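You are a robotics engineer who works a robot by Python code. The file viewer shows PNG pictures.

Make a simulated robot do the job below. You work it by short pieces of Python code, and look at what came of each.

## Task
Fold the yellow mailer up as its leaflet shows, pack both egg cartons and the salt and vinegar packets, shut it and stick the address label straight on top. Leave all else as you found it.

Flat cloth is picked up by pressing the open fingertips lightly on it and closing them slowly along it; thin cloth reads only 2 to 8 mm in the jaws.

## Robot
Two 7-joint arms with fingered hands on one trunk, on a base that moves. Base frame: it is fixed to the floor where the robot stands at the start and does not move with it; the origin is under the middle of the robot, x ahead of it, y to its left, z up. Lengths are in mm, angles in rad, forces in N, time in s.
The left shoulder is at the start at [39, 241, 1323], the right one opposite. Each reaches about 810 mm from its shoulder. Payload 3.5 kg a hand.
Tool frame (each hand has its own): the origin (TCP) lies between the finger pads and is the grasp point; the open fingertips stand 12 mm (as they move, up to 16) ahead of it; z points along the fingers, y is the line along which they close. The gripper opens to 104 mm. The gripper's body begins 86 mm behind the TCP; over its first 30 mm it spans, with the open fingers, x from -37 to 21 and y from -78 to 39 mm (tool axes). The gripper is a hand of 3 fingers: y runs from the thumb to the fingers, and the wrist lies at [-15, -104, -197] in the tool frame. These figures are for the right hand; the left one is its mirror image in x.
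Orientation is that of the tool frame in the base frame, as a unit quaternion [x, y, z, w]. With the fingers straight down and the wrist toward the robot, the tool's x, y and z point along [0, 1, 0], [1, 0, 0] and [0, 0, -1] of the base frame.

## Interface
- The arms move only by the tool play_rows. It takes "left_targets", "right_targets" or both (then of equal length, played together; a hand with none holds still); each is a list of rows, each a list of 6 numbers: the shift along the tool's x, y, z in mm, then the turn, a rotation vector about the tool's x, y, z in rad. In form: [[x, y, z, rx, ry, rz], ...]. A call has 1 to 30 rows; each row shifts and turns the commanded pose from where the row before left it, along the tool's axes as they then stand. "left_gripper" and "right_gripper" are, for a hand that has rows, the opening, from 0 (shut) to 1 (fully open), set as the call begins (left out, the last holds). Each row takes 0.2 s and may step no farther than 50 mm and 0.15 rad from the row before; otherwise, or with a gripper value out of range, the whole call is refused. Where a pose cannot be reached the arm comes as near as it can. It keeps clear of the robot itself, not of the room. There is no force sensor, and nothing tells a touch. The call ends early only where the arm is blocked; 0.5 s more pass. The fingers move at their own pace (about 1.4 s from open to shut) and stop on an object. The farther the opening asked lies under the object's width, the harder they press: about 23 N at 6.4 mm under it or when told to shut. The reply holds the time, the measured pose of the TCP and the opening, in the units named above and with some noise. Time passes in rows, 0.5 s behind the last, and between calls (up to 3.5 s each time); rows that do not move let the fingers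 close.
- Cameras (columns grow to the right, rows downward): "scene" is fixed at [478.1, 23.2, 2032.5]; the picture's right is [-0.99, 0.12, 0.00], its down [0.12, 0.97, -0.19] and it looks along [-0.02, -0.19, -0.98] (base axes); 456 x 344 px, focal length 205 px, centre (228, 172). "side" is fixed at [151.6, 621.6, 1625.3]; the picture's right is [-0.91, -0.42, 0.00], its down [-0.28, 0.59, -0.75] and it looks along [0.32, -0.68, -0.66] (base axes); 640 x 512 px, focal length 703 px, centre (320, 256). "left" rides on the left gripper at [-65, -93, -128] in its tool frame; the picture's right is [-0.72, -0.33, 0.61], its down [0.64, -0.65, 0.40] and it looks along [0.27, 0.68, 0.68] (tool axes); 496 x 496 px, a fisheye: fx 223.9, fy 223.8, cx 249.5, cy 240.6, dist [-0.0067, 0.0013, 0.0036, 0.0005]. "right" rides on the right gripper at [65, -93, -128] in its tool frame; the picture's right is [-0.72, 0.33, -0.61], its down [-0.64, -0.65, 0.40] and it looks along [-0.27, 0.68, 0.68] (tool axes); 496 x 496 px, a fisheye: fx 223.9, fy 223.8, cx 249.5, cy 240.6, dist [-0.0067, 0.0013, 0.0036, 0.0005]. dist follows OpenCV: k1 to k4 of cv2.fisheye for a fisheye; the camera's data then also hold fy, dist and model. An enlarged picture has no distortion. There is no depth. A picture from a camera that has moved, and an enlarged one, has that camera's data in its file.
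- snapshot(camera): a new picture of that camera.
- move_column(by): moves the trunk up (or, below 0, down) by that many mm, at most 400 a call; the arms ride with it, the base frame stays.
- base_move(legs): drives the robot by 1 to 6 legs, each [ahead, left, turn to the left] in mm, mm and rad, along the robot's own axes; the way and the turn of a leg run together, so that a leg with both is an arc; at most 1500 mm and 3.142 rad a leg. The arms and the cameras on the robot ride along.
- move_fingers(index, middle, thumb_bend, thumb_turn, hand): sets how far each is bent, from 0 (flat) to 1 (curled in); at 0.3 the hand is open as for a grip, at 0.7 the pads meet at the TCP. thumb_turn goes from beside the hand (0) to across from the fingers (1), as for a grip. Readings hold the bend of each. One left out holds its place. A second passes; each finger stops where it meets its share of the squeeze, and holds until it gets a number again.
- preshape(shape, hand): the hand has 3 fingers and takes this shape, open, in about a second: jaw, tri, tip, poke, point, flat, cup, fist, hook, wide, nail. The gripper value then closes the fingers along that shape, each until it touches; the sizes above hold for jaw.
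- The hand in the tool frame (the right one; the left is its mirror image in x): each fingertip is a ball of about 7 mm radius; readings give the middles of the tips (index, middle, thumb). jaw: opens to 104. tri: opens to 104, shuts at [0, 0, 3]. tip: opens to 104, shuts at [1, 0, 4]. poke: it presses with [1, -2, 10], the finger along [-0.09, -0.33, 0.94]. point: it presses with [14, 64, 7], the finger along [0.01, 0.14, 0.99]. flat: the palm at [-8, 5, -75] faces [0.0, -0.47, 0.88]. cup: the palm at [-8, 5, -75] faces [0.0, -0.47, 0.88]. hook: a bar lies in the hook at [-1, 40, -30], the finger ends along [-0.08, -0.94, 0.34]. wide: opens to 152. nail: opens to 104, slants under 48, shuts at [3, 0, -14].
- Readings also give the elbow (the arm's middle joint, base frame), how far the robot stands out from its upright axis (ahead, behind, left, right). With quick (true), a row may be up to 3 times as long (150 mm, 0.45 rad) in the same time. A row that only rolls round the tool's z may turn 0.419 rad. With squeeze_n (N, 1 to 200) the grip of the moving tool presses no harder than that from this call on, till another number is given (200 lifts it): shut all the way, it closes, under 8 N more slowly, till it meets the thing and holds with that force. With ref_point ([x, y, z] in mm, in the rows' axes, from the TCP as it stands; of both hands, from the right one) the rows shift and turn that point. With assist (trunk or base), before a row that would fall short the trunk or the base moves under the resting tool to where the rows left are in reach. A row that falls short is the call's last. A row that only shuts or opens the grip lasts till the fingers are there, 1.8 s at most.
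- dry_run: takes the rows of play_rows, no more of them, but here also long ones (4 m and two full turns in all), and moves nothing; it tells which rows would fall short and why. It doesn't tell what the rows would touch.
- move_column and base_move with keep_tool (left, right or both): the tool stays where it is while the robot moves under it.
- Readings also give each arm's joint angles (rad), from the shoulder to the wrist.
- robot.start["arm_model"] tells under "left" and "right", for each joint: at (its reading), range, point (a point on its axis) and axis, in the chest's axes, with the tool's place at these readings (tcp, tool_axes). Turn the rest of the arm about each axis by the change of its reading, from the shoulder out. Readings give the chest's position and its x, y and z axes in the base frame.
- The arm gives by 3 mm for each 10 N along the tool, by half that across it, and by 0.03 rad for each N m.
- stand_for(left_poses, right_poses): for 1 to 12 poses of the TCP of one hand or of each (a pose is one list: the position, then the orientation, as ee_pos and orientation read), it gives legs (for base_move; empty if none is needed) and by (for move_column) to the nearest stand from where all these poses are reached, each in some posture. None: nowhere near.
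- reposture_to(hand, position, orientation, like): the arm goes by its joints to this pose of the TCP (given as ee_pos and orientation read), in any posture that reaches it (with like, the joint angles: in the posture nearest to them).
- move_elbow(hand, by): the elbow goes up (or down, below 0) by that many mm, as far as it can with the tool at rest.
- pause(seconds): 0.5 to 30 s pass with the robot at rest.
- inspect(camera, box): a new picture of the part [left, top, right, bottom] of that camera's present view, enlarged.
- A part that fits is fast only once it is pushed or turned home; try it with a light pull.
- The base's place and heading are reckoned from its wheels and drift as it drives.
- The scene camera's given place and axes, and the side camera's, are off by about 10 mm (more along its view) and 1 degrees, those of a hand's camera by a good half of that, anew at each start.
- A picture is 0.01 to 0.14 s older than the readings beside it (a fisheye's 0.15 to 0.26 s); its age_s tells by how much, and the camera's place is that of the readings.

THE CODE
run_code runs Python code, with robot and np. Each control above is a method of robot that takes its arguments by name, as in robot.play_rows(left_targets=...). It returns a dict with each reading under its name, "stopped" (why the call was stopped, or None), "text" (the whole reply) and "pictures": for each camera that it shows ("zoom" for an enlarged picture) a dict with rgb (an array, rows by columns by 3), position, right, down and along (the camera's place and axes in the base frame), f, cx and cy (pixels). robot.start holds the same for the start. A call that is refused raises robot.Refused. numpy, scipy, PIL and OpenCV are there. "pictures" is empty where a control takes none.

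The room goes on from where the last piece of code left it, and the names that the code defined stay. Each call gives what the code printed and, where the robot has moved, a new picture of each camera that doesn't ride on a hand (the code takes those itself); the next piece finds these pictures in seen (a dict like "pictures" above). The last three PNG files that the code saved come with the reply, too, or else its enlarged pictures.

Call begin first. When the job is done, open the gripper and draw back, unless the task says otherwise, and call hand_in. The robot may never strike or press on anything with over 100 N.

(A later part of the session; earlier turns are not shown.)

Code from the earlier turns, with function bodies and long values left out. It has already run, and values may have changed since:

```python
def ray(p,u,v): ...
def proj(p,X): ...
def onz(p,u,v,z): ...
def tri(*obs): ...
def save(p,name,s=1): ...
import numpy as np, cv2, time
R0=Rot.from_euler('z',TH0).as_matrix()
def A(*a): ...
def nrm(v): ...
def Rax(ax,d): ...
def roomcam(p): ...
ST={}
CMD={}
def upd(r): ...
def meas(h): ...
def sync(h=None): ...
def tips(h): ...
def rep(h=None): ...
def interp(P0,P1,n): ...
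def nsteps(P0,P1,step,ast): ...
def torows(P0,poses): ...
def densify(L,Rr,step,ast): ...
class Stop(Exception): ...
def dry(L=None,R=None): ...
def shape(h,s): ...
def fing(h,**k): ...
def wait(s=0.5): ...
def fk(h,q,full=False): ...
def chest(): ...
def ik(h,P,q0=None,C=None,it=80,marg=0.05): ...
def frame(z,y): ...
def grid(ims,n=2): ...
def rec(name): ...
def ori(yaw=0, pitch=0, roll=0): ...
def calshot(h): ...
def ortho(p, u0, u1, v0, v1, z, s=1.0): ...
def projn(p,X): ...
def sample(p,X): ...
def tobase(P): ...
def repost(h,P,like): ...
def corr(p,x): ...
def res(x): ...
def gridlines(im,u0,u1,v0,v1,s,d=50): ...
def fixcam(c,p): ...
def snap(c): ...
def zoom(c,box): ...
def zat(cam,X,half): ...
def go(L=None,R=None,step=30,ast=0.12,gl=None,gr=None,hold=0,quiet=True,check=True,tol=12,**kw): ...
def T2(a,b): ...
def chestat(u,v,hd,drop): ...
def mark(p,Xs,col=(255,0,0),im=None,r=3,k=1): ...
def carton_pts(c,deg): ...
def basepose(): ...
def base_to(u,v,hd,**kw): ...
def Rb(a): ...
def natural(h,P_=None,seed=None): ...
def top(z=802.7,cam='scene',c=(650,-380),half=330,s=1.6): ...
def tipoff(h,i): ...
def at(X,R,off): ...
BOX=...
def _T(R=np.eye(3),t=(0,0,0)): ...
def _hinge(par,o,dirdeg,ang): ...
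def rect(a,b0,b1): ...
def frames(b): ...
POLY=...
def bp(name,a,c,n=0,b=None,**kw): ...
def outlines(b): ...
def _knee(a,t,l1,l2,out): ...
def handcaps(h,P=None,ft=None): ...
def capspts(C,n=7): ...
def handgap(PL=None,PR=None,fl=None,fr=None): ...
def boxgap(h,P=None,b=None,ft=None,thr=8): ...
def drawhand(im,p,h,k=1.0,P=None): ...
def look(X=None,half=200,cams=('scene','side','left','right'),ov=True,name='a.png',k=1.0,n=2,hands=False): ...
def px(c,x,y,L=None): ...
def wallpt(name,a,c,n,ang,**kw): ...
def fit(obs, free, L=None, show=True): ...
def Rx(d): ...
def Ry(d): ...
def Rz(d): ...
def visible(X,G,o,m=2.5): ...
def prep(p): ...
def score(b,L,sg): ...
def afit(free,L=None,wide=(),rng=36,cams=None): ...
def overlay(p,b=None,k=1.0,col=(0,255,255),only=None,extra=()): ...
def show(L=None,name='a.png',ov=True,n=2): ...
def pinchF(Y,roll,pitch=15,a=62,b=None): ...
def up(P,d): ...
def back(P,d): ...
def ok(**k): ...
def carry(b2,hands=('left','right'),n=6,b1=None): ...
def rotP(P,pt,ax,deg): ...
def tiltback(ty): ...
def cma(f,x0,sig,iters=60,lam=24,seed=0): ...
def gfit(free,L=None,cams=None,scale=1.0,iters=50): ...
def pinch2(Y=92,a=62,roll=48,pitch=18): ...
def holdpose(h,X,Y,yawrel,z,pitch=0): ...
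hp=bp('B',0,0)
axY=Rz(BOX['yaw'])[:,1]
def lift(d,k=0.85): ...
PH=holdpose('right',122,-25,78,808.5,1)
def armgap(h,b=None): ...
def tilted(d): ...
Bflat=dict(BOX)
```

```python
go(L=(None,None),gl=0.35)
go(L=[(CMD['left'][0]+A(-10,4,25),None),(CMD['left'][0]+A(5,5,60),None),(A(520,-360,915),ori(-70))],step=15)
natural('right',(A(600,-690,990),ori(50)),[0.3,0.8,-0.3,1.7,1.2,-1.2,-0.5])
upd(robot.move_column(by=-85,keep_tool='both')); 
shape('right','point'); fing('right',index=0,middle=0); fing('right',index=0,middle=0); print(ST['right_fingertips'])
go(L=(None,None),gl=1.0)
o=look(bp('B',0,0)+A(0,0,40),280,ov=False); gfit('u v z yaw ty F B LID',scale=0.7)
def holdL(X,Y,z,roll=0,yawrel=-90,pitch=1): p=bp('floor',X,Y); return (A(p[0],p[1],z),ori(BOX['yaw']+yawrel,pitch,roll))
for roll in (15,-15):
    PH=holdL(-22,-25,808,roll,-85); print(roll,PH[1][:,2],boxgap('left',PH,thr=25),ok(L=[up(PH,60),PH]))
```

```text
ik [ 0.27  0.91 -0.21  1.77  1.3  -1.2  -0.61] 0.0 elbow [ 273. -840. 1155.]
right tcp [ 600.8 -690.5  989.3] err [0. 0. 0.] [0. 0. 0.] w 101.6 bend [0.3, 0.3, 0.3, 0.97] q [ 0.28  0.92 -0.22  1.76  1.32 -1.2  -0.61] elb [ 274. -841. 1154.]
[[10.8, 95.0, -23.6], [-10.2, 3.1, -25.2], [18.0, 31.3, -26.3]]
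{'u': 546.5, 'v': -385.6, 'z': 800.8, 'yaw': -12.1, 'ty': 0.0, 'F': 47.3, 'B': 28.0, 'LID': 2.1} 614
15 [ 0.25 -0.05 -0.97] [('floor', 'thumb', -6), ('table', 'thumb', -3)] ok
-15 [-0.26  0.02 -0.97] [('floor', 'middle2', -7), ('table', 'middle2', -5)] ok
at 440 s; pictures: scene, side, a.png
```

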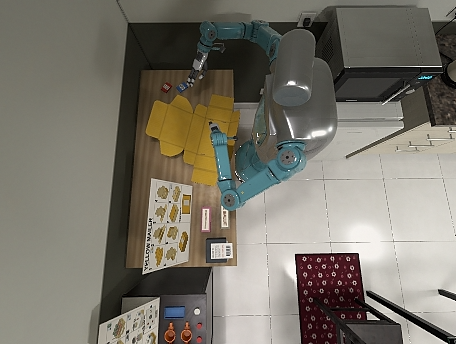

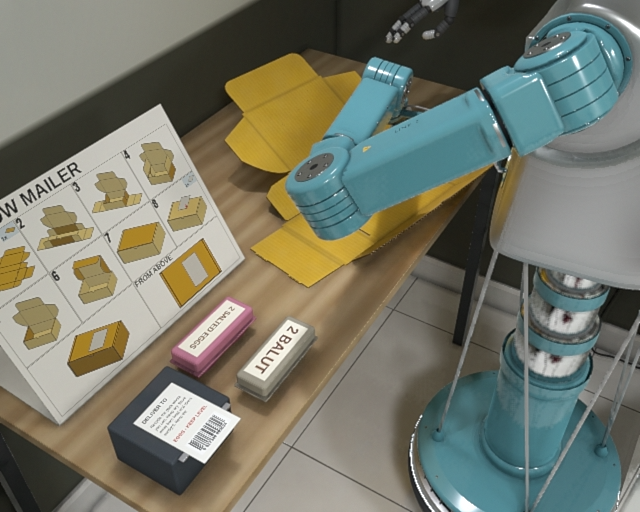

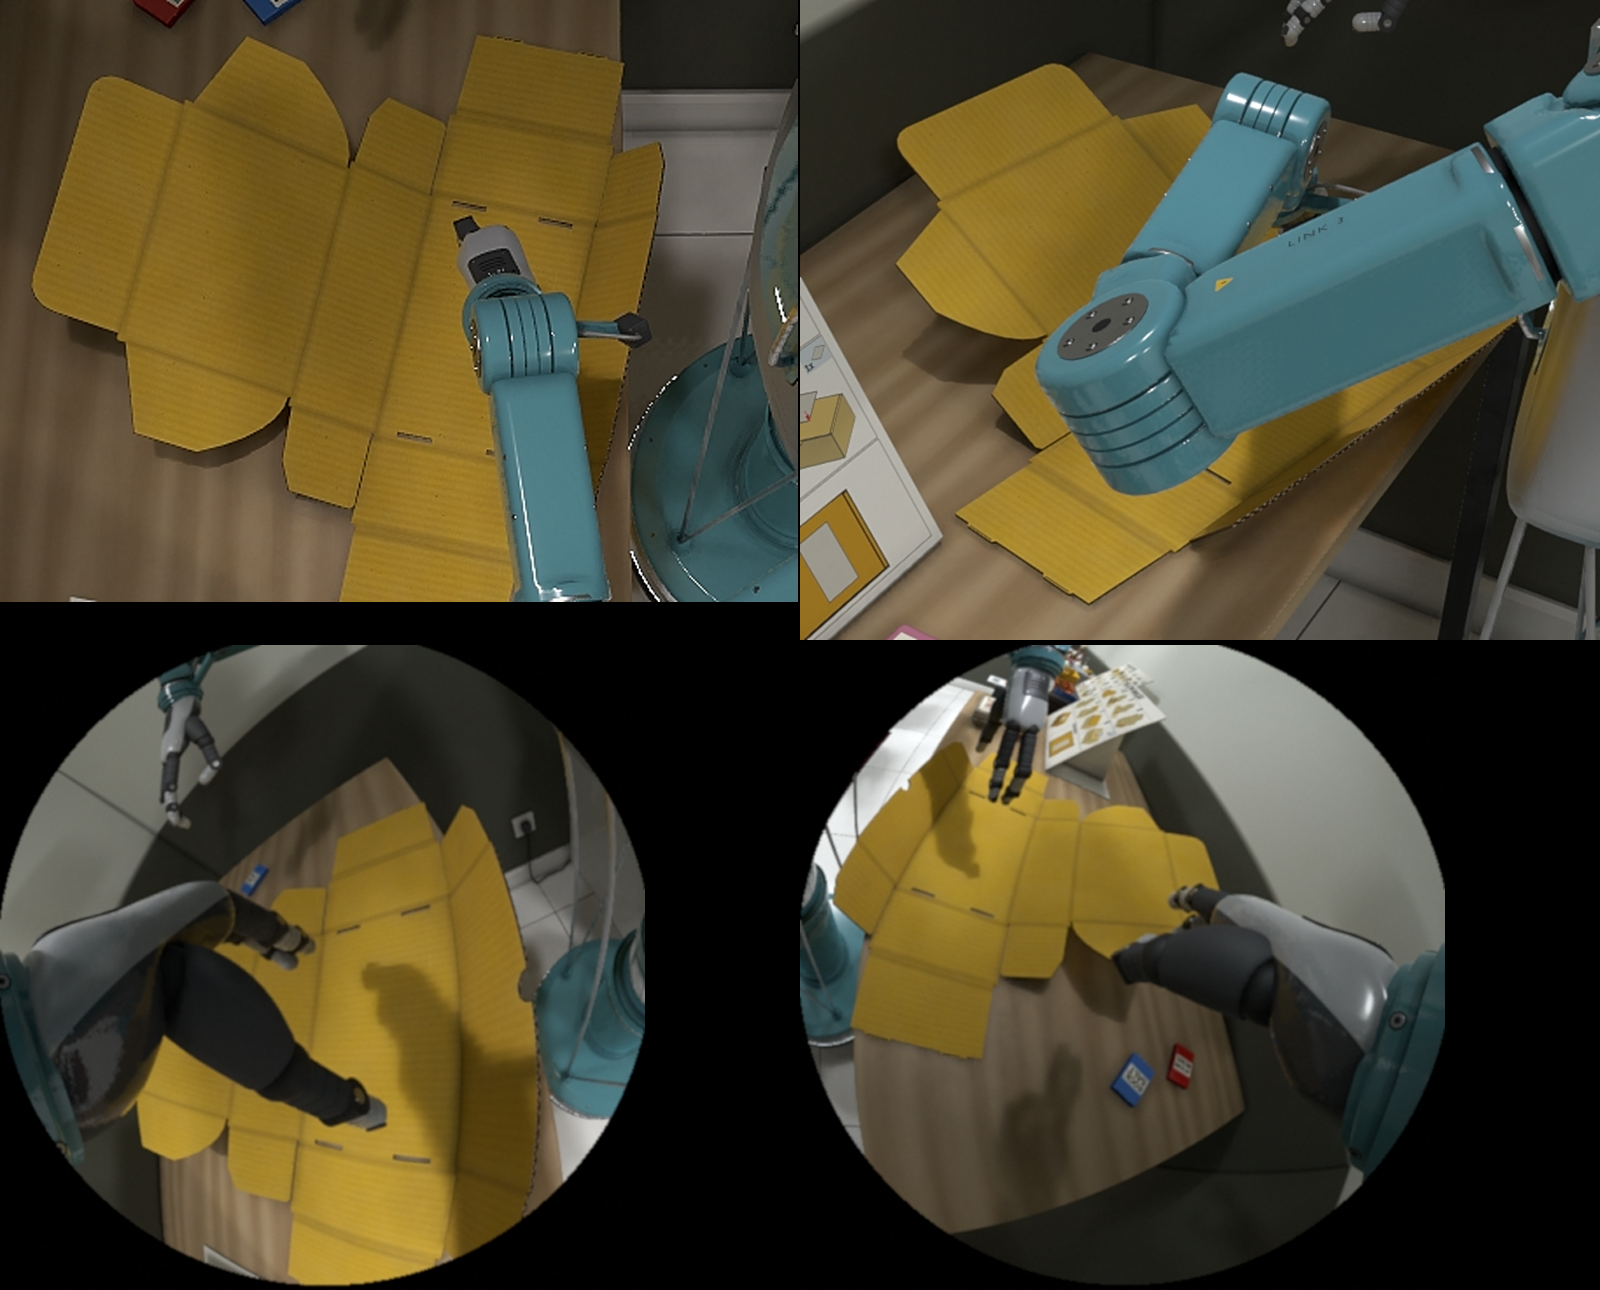

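```python
shape('right','flat'); wait(0.8); fing('right',thumb_turn=0.6,thumb_bend=1.0); wait(0.8); print(ST['right_fingertips'])
PH=holdL(-20,-25,807.5,14,-85); go(L=[up(PH,60),up(PH,14)]); go(L=PH,step=4); rep('left')
fr=tipoff('right',(0,1))
def rp(a,Y,n,yaw,pitch,**kw): return at(bp('LID',a,Y,n,**kw),ori(yaw,pitch),fr)
ins=[at(bp('LID',62,-230,-5)+A(-10,0,50),ori(60,20),fr),rp(66,-215,-16,62,24),rp(68,-150,-18,62,24),rp(70,-85,-18,62,25)]
print(ok(R=ins),[boxgap('right',P_,thr=8) for P_ in ins])
```

```text
[[10.9, 96.3, -24.1], [-11.3, 106.2, -18.2], [45.4, 44.4, -49.3]]
left tcp [ 521.2 -407.   811.4] err [-0.5 -1.1  3.9] [-0.1 -0.2 -0.2] w 97.2 bend [0.31, 0.3, 0.34, 0.97] q [ 0.98  0.4  -1.6   1.75  0.87 -0.7  -0.36] elb [ 437.  -29. 1070.]
ok [[], [], [('DR', 'index1', -2)], [('LID', 'index2', -9), ('DR', 'palm', -14)]]
at 449 s; pictures: scene, side
```

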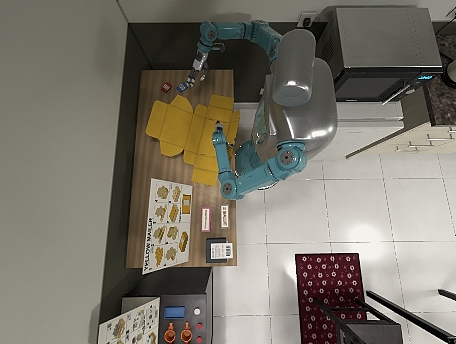

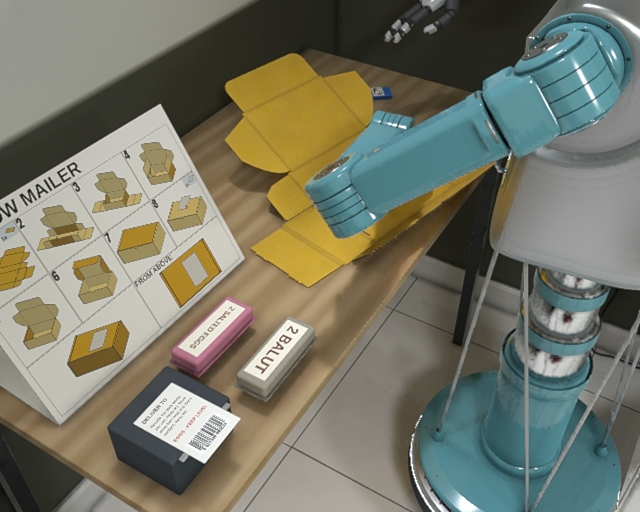

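```python
go(L=(CMD['left'][0]+A(0,0,-2),None)); rep('left')
def orf(yaw,pitch,roll):
    R_=ori(yaw,pitch); return Rax(R_@A(0,0.8,0.6),-roll)@R_
def rp(a,Y,n,yaw,pitch,roll=0,**kw): return at(bp('LID',a,Y,n,**kw),orf(yaw,pitch,roll),fr)
print(orf(62,24,20)[:,0])
for a,n,yaw,pitch,roll in [(85,-32,62,24,10),(90,-36,66,24,10),(80,-30,68,24,10),(75,-30,70,22,8),(90,-40,64,22,15)]:
    P_=rp(a,-92,n,yaw,pitch,roll); P2_=rp(a,-215,n,yaw,pitch,roll)
    print(a,n,yaw,ok(R=[up(P2_,60),P2_,P_]),boxgap('right',P_,thr=10),boxgap('right',P2_,thr=10))
```

```text
left tcp [ 521.6 -406.5  811. ] err [-0.1 -0.7  5.5] [-0.1 -0.2 -0.1] w 95.9 bend [0.3, 0.3, 0.36, 0.97] q [ 0.98  0.4  -1.6   1.75  0.87 -0.71 -0.36] elb [ 437.  -29. 1070.]
[-0.87  0.37 -0.33]
85 -32 62 ok [('LID', 'index2', 3), ('DR', 'index1', -5)] []
90 -36 66 right hand would fall short: row 3, 4 (row 3: the arm is stretched; short by 38.0 mm and 0.0 rad; another posture of the arm reaches the last pose; wi [('LID', 'index2', 8), ('DR', 'index1', 0)] []
80 -30 68 right hand would fall short: row 3, 4 (row 3: the arm is stretched; short by 34.0 mm and 0.0 rad; another posture of the arm reaches the last pose; wi [('LID', 'index2', 4), ('DR', 'index1', -5)] []
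75 -30 70 right hand would fall short: row 3, 4 (row 3: the arm is stretched; short by 37.0 mm and 0.0 rad; another posture of the arm reaches the last pose; wi [('LID', 'index2', 4), ('DR', 'index1', -5)] []
90 -40 64 right hand would fall short: row 3 (row 3: the arm is stretched; short by 15.0 mm and 0.0 rad; another posture of the arm reaches the last pose; with  [('DR', 'index1', 2)] []
at 451 s; pictures: scene, side
```

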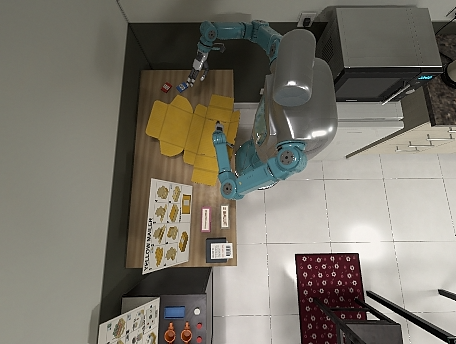

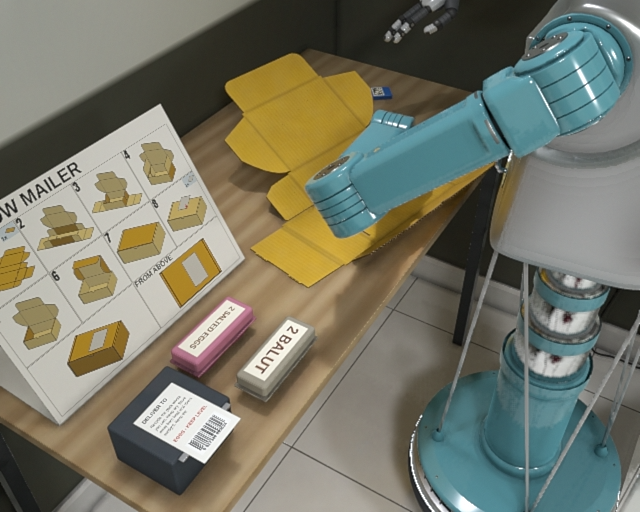

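```python
P_=rp(85,-92,-36,62,24,10); d=Rz(62)[:,0]; P2_=(P_[0]-d*105,P_[1])
print(boxgap('right',P2_),boxgap('right',up(P2_,50)))
go(R=[(P2_[0]+A(-10,-30,80),P2_[1]),(P2_[0]+A(0,-15,10),P2_[1]),P2_],step=20); go(R=P_,step=10)
fi=tipoff('right',0)
def rpi(a,Y,n,yaw,pitch,roll=0,**kw): return at(bp('LID',a,Y,n,**kw),orf(yaw,pitch,roll),fi)
path=[rpi(70,-92,-9,62+(t-28)*0.5,24+(t-28)*0.2,10+(t-28)*0.5,B=t) for t in (30,38,46,54,62,70)]
print(ok(R=path),[boxgap('right',P,dict(BOX,B=t),thr=0) for P,t in zip(path,(30,38,46,54,62,70))])
go(R=path,step=8,ast=0.06); rep()
BOX['B']=62; BOX['LID']=12
o=look(bp('B',0,0)+A(0,0,80),280,ov=False); gfit('u v yaw ty z B LID DR T',scale=1.0); show()
```

```text
[] [('DR', 'middle2', -3)]
ok [[('LID', 'index2', -9), ('DR', 'palm', -15)], [('LID', 'index2', -9), ('DR', 'index1', -11)], [('LID', 'index2', -8), ('DR', 'index1', -11)], [('LID', 'index2', -8), ('DR', 'index1', -10)], [('LID', 'index2', -6), ('DR', 'index1', -8)], [('LID', 'index2', -3), ('DR', 'index2', -3)]]
left tcp [ 522.3 -405.6  812.5] err [0.6 0.2 7. ] [ 0.4 -0.2  0.1] w 94.9 bend [0.28, 0.3, 0.38, 0.97] q [ 0.99  0.4  -1.6   1.76  0.87 -0.72 -0.35] elb [ 438.  -31. 1068.]
right tcp [ 701.9 -577.1  886.9] err [-0.3 -0.1 -0.4] [-0.2 -0.2 -0.3] w 56.4 bend [0.01, 0.01, 0.9, 0.18] q [ 0.55  0.47 -0.15  1.14  1.73 -1.36 -2.07] elb [ 362. -735. 1016.]
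{'u': 546.7, 'v': -386.2, 'yaw': -11.9, 'ty': 0.2, 'z': 802.3, 'B': 68.5, 'LID': 4.4, 'DR': 19.7, 'T': 2.4} 461
at 464 s; pictures: scene, side, a.png
```

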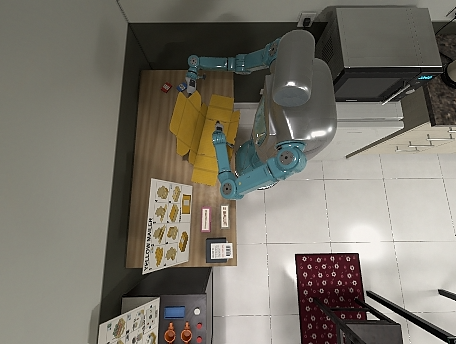

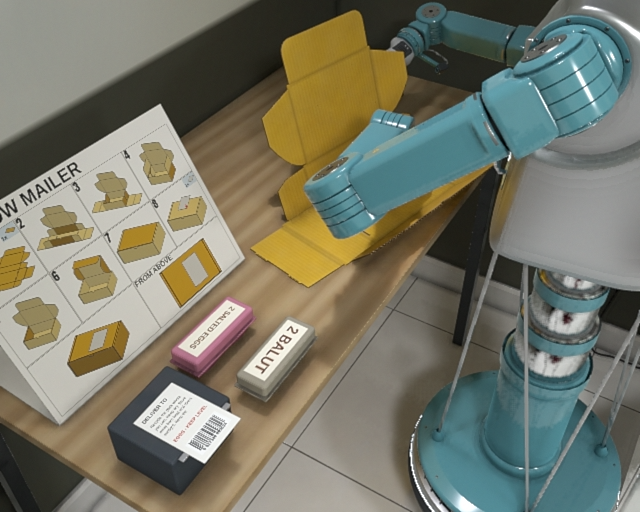

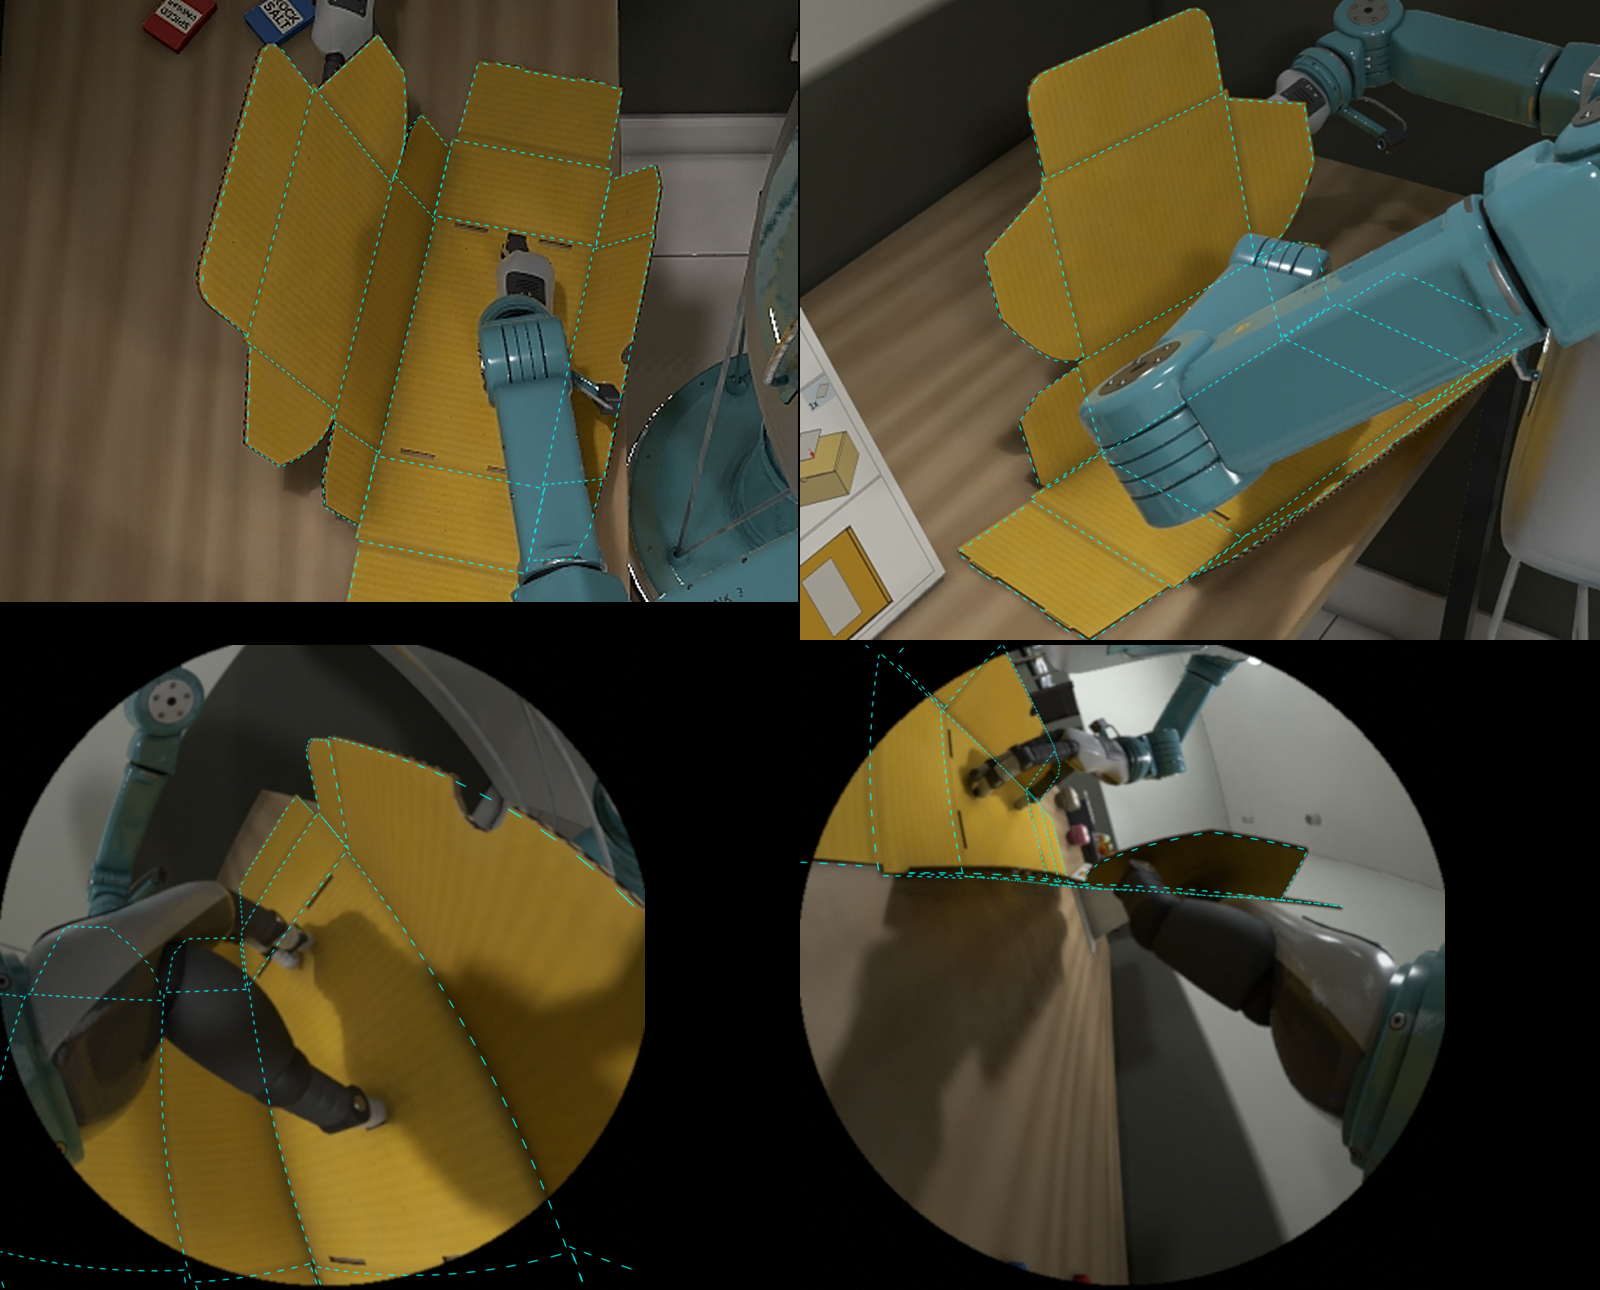

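```python
ts=(78,86,94,102,110,118)
path=[rpi(66,-92,-9,83+(t-70)*0.2,32,31+(t-70)*0.5,B=t,LID=5) for t in ts]
print(ok(R=path))
for P,t in zip(path,ts): b=dict(BOX,B=t,LID=5); print(t,boxgap('right',P,b,thr=0),[g for g in boxgap('left',None,b,thr=25) if g[0] not in('floor','table')],armgap('left',b),handgap(PR=P))
```

```text
ok
78 [('LID', 'index2', -2), ('DR', 'index2', -2)] [] (115, 'F') (121, 'middle1', 'thumb')
86 [('LID', 'index2', 0), ('DR', 'thumb', 0)] [] (101, 'LID') (110, 'middle1', 'thumb')
94 [('DR', 'thumb', 0)] [] (71, 'LID') (95, 'palm', 'index2')
102 [('DR', 'thumb', 0)] [] (39, 'LID') (78, 'palm', 'index2')
110 [('LID', 'index2', 0), ('DR', 'thumb', -1)] [('LID', 'flange', 13), ('T', 'flange', 12), ('DL', 'flange', 24)] (5, 'T') (60, 'palm', 'index2')
118 [('LID', 'index2', 0), ('DR', 'thumb', -2)] [('LID', 'flange', -19), ('T', 'flange', -22), ('DL', 'flange', 3)] (-30, 'T') (44, 'palm', 'index2')
at 466 s; pictures: scene, side
```

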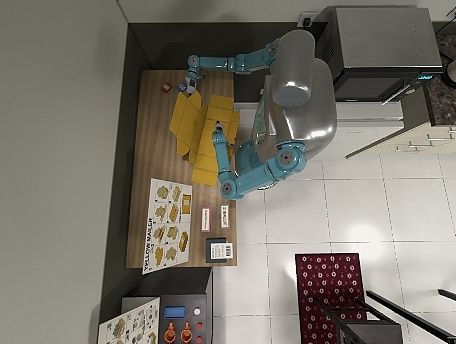

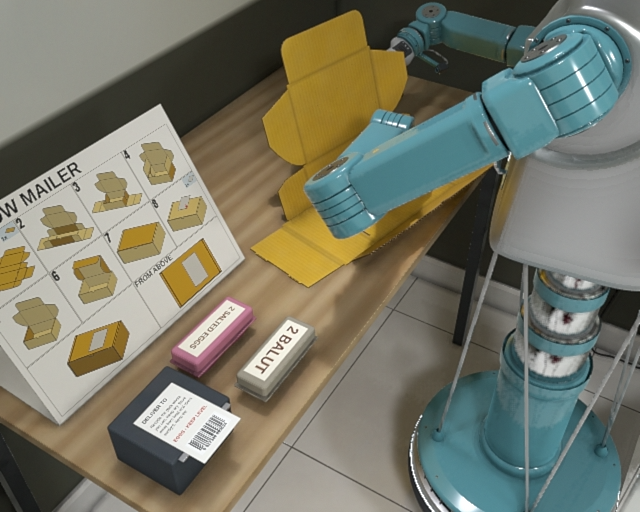

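```python
go(R=path[:5],step=8,ast=0.06); rep(); wait(1)
BOX['B']=109; BOX['LID']=5
o=look(bp('B',0,0)+A(0,0,100),280,ov=False); gfit('u v yaw B LID DR',scale=0.7)
go(R=path[:4][::-1]+[rpi(66,-92,-9,82,32,30,B=68,LID=5)],step=10,ast=0.06); wait(1)
BOX['B']=85
o=look(bp('B',0,0)+A(0,0,100),280,ov=False); afit('B',wide='B'); gfit('u v yaw B LID DR',scale=0.7); show()
```

```text
left tcp [ 522.3 -405.8  812.4] err [0.6 0.  6.9] [ 0.4 -0.2 -0.3] w 95.2 bend [0.28, 0.3, 0.38, 0.97] q [ 0.99  0.4  -1.6   1.76  0.87 -0.72 -0.36] elb [ 439.  -31. 1066.]
right tcp [ 626.8 -546.2  909.4] err [0.5 1.1 0.2] [-0.3 -0.2 -0.2] w 56.5 bend [0.01, 0.01, 1.0, 0.18] q [ 0.24  0.51 -0.07  1.58  1.79 -1.33 -2.31] elb [ 284. -751.  992.]
{'u': 545.9, 'v': -387.1, 'yaw': -12.2, 'B': 109.3, 'LID': 3.4, 'DR': 22.4} 403
{'B': 75.4}
{'u': 546.2, 'v': -385.5, 'yaw': -12.0, 'B': 76.6, 'LID': 2.3, 'DR': 14.7} 497
at 480 s; pictures: scene, side, a.png
```

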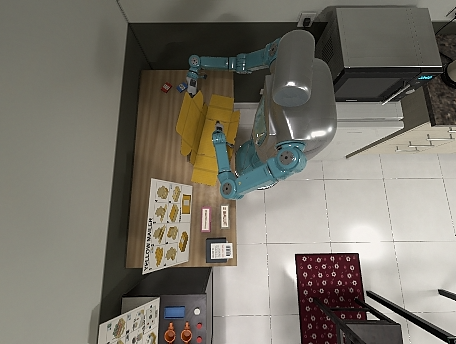

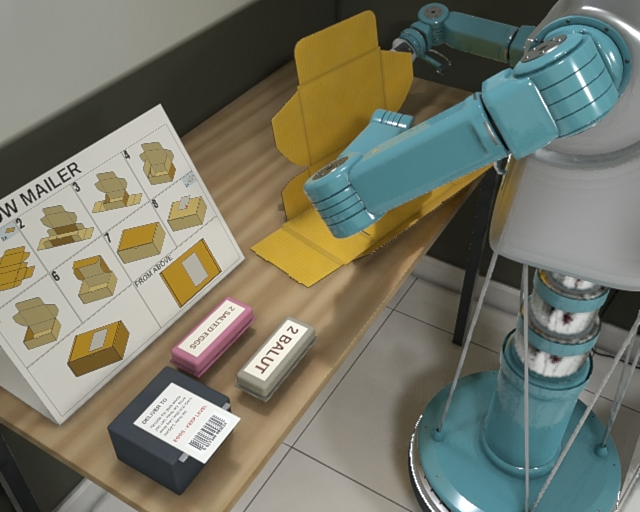

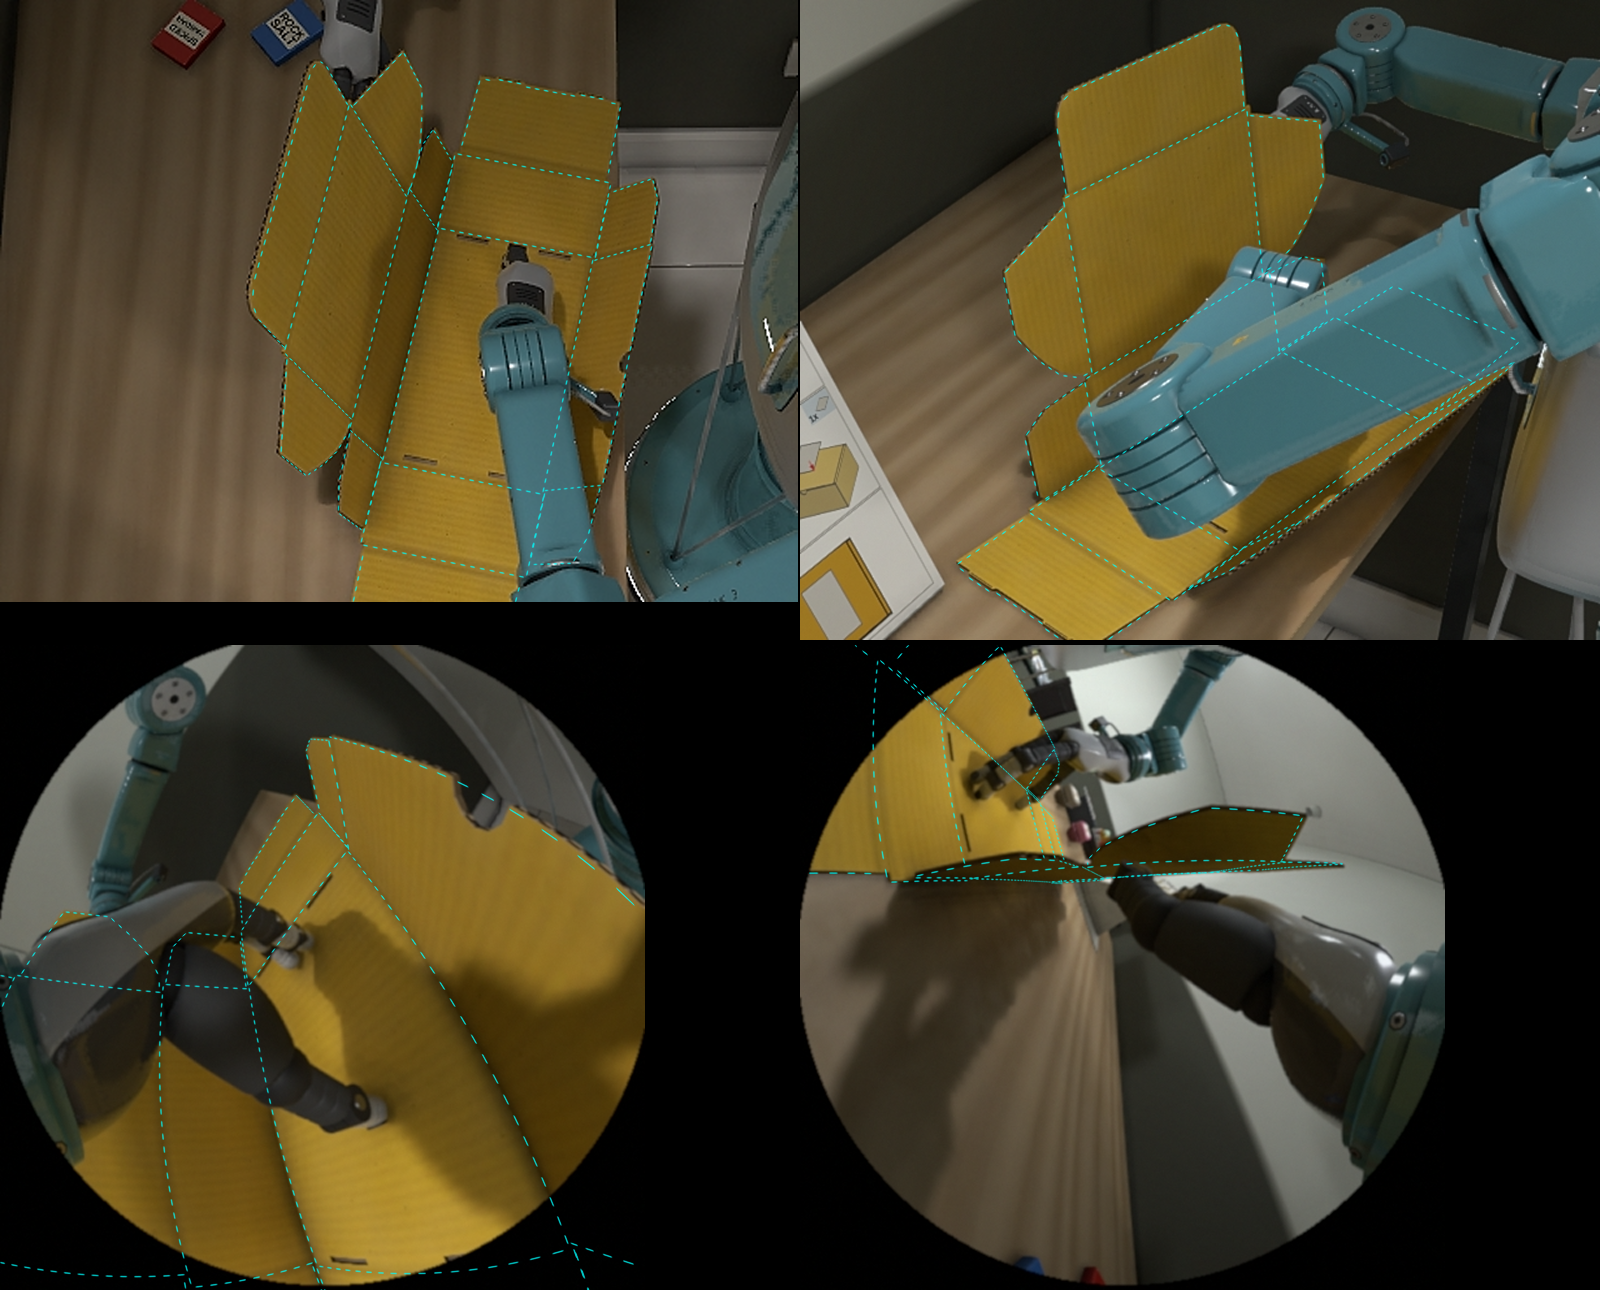

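```python
PH=holdL(-22,-25,806,29,-85,0)
b=dict(BOX,B=123,LID=3); print(boxgap('left',PH,b,thr=25),ok(L=[up(PH,12),PH]))
go(L=[up(CMD['left'],14),up(PH,14)],step=6,ast=0.06); go(L=PH,step=4); rep('left'); print(tips('left'),boxgap('left',None,b,thr=25),armgap('left',b))
ts=(78,86,94,102,110,117,123)
path=[rpi(62,-92,-9,83+(t-70)*0.2,32,31+(t-70)*0.5,B=t,LID=4) for t in ts]
print(ok(R=path),handgap(PR=path[-1]))
go(R=path,step=8,ast=0.06); rep(); wait(1)
BOX['B']=120; BOX['LID']=3
o=look(bp('B',0,0)+A(0,0,100),280,ov=False); gfit('u v yaw B LID DR T',scale=0.7)
go(R=path[:6][::-1]+[rpi(66,-92,-9,82,32,30,B=72,LID=5)],step=10,ast=0.06); wait(1)
BOX['B']=88
o=look(bp('B',0,0)+A(0,0,100),280,ov=False); afit('B',wide='B'); gfit('u v yaw B LID DR T BR BL',scale=0.7); show()
```

```text
[('floor', 'index2', -8), ('F', 'cam', 8), ('LID', 'flange', 17), ('T', 'flange', 14), ('table', 'index2', -7)] ok
left tcp [ 518.3 -405.2  811. ] err [-1.2  0.2  5. ] [-0.9  0.1 -0.3] w 97.7 bend [0.3, 0.3, 0.33, 0.98] q [ 0.84  0.45 -1.57  1.88  0.38 -0.72 -0.22] elb [ 405.  -19. 1039.]
[[ 508.46 -462.28  807.43]
 [ 521.75 -464.76  815.06]
 [ 527.07 -345.34  809.94]] [('floor', 'index2', -4), ('F', 'cam', 11), ('LID', 'flange', 16), ('T', 'flange', 13), ('table', 'index2', -1)] (6, 'T')
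ok (50, 'palm', 'index2')
left tcp [ 518.7 -406.9  812.5] err [-0.8 -1.5  6.5] [-0.6  0.1 -0.2] w 92.6 bend [0.29, 0.3, 0.38, 0.98] q [ 0.84  0.44 -1.57  1.88  0.38 -0.74 -0.21] elb [ 404.  -17. 1037.]
right tcp [ 606.4 -537.   901.2] err [ 0.5 -0.1  1.2] [-0.4 -0.2  0.1] w 55.9 bend [0.01, 0.01, 1.0, 0.19] q [ 0.17  0.5  -0.06  1.62  1.81 -1.33 -2.47] elb [ 265. -747.  985.]
{'u': 546.8, 'v': -385.9, 'yaw': -12.1, 'B': 122.0, 'LID': 3.8, 'DR': 22.0, 'T': -0.2} 385
{'B': 93.5}
{'u': 545.6, 'v': -385.8, 'yaw': -11.9, 'B': 93.9, 'LID': 2.3, 'DR': 15.3, 'T': 2.5, 'BR': 0.7, 'BL': 0.8} 447
at 498 s; pictures: scene, side, a.png
```

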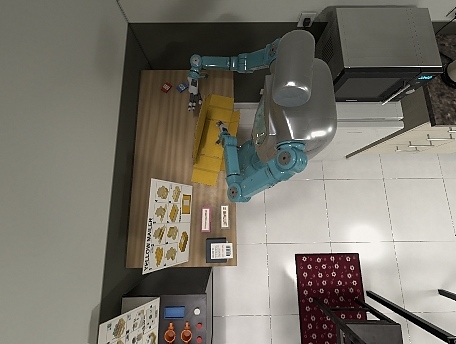

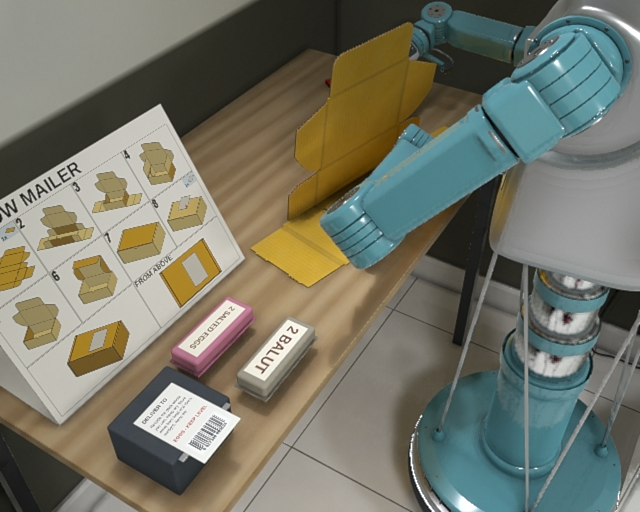

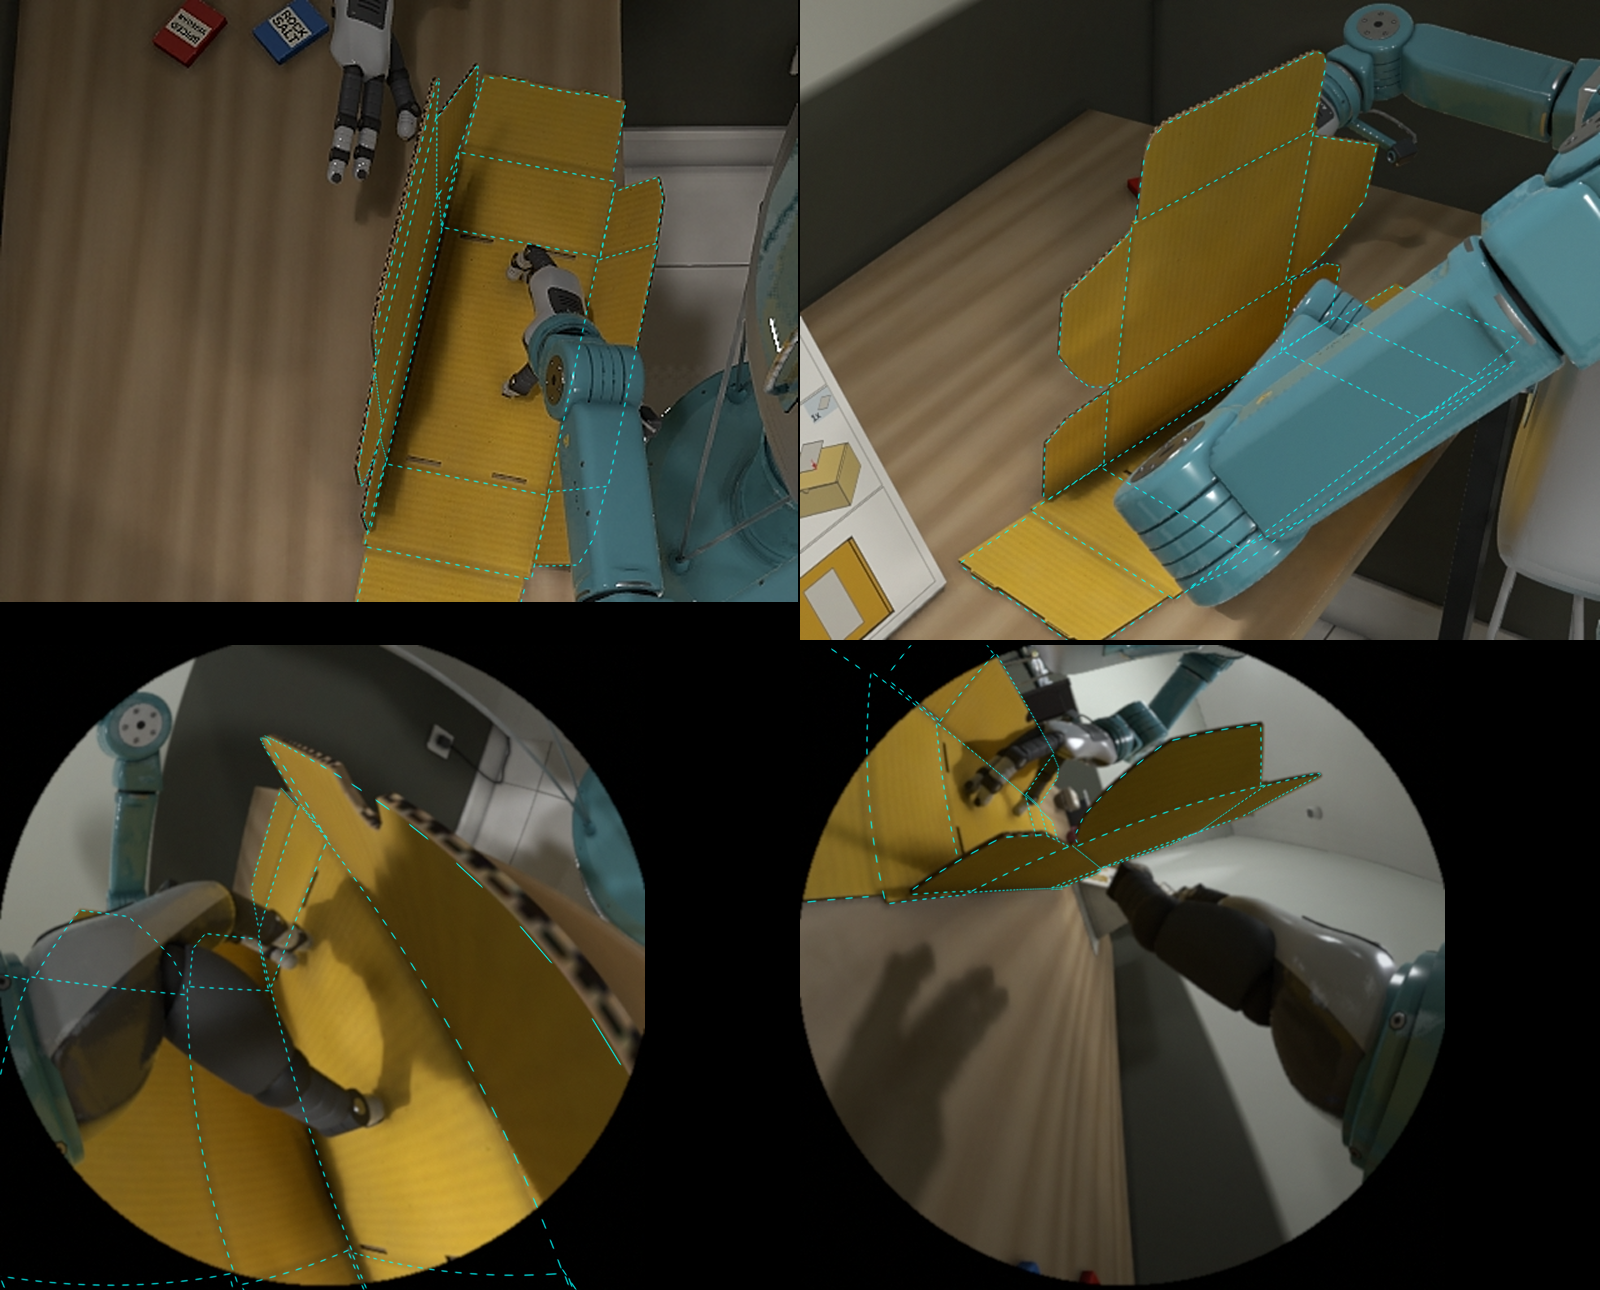

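```python
Xn=tips('right')[:2].mean(0)
go(R=[(CMD['right'][0]+A(0,-130,10),None),at(A(560,-660,930),ori(60,15),fr)],step=25)
PH=holdL(8,-15,806.5,7,-88,1); print(boxgap('left',PH,thr=15))
go(L=[up(CMD['left'],16),up(PH,16)],step=8,ast=0.08)
upd(robot.move_column(by=85,keep_tool='both')); go(L=PH,step=4); rep()
fm=tipoff('right',1)
def fp(t,a=67,n=-9.5,Y=-45,yaw=38,pitch=15): return at(bp('F',a,-Y,n,F=t),ori(yaw,pitch),fm)
ts=(47,57,67,77,87,97,107,117)
pre=[at(A(420,-600,900),ori(45,15),fm),fp(47,n=-40),fp(47,n=-20)]
path=[fp(t,pitch=15-(t-47)*0.2) for t in ts]
print(ok(R=pre+path),[boxgap('right',P,thr=5) for P in densify(None,pre,50,1)['right']])
for P,t in zip(path,ts): b=dict(BOX,F=t); print(t,boxgap('right',P,b,thr=5),[g for g in boxgap('left',None,b,thr=15) if g[0] not in('floor','table')],handgap(PR=P))
```

```text
[('floor', 'thumb', -7), ('table', 'thumb', -4)]
left tcp [ 550.6 -404.4  812.5] err [ 0.3 -2.3  6. ] [-0.8 -0.2  0. ] w 101.3 bend [0.31, 0.31, 0.29, 0.98] q [ 0.92  0.21 -1.63  1.16  1.54 -0.59 -1.07] elb [ 424.  -88. 1137.]
right tcp [ 514.  -741.3  884.8] err [ 0.3 -1.5  1.4] [-0.2 -0.3 -0.3] w 56.9 bend [0.01, 0.01, 1.0, 0.18] q [-0.18  0.8   0.11  1.49  1.75 -1.13 -1.49] elb [ 187. -820. 1124.]
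ok [[], [], [], [], [], [('FR', 'index2', 3)], [('F', 'middle2', -7), ('FR', 'middle2', -7)], [], [], []]
47 [('F', 'middle2', 0)] [] (110, 'palm', 'middle2')
57 [('F', 'middle2', 0)] [] (100, 'palm', 'middle2')
67 [('F', 'middle2', 0)] [] (89, 'palm', 'middle2')
77 [('F', 'middle2', 0)] [] (78, 'palm', 'middle2')
87 [('F', 'middle2', 0)] [] (66, 'palm', 'middle2')
97 [('F', 'middle2', 0)] [] (54, 'palm', 'middle2')
107 [('F', 'middle2', 0)] [] (43, 'palm', 'middle2')
117 [('F', 'middle2', 0)] [] (33, 'palm', 'middle2')
at 508 s; pictures: scene, side
```

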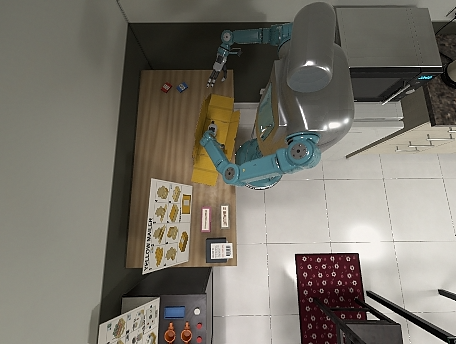

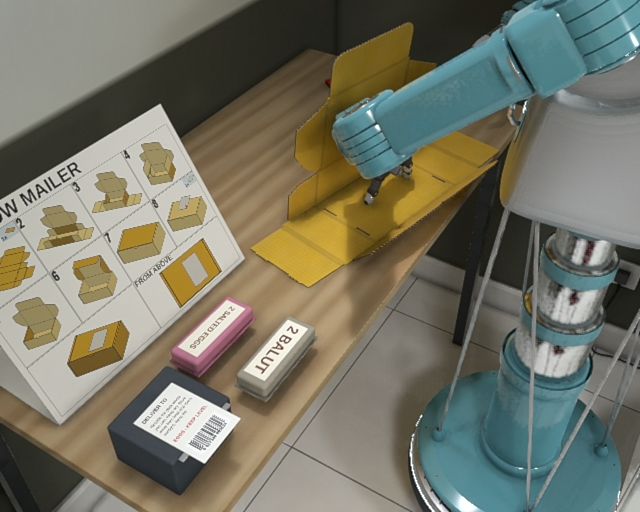

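```python
def gaps(h,path,b=None,thr=4,step=20):
    out={}
    for P in densify(path if h=='left' else None,path if h=='right' else None,step,0.15)[h]:
        for k,n,d in boxgap(h,P,b,thr=thr): out[(k,n)]=min(out.get((k,n),99),d)
    return out
pre=[at(A(420,-600,910),ori(48,12),fm),at(A(355,-520,890),ori(48,12),fm),at(A(365,-440,845),ori(42,15),fm),fp(47,n=-30),fp(47,n=-15)]
print(gaps('right',pre),ok(R=pre))
go(R=pre,step=20)
ts=(47,57,67,77,87,97,107,113,119)
path=[fp(t,pitch=15-(t-47)*0.2) for t in ts]
go(R=path,step=7); rep(); wait(1)
BOX['F']=117; o=look(ov=False); gfit('u v yaw F B LID',scale=0.7)
go(R=path[2:-1][::-1],step=10); wait(1)
BOX['F']=88; o=look(ov=False); afit('F',wide='F'); gfit('u v yaw F B LID FL FR',scale=0.7); show()
```

```text
{} ok
left tcp [ 550.5 -405.3  812. ] err [ 0.2 -3.2  5.5] [-0.2 -0.4  0.2] w 93.7 bend [0.31, 0.3, 0.38, 0.97] q [ 0.92  0.21 -1.64  1.15  1.53 -0.59 -1.07] elb [ 423.  -90. 1139.]
right tcp [ 392.4 -474.3  847. ] err [0.  0.6 0.6] [ 0.1 -0.4  0. ] w 56.8 bend [0.01, 0.02, 1.0, 0.19] q [-0.56  0.14 -0.28  2.19  0.21 -0.95 -0.43] elb [  53. -640. 1074.]
{'u': 546.8, 'v': -385.9, 'yaw': -12.1, 'F': 115.3, 'B': 95.9, 'LID': -0.3} 406
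{'F': 86.8}
{'u': 548.0, 'v': -386.8, 'yaw': -12.1, 'F': 85.7, 'B': 96.3, 'LID': -0.5, 'FL': -1.7, 'FR': 0.3} 433
at 526 s; pictures: scene, side, a.png
```

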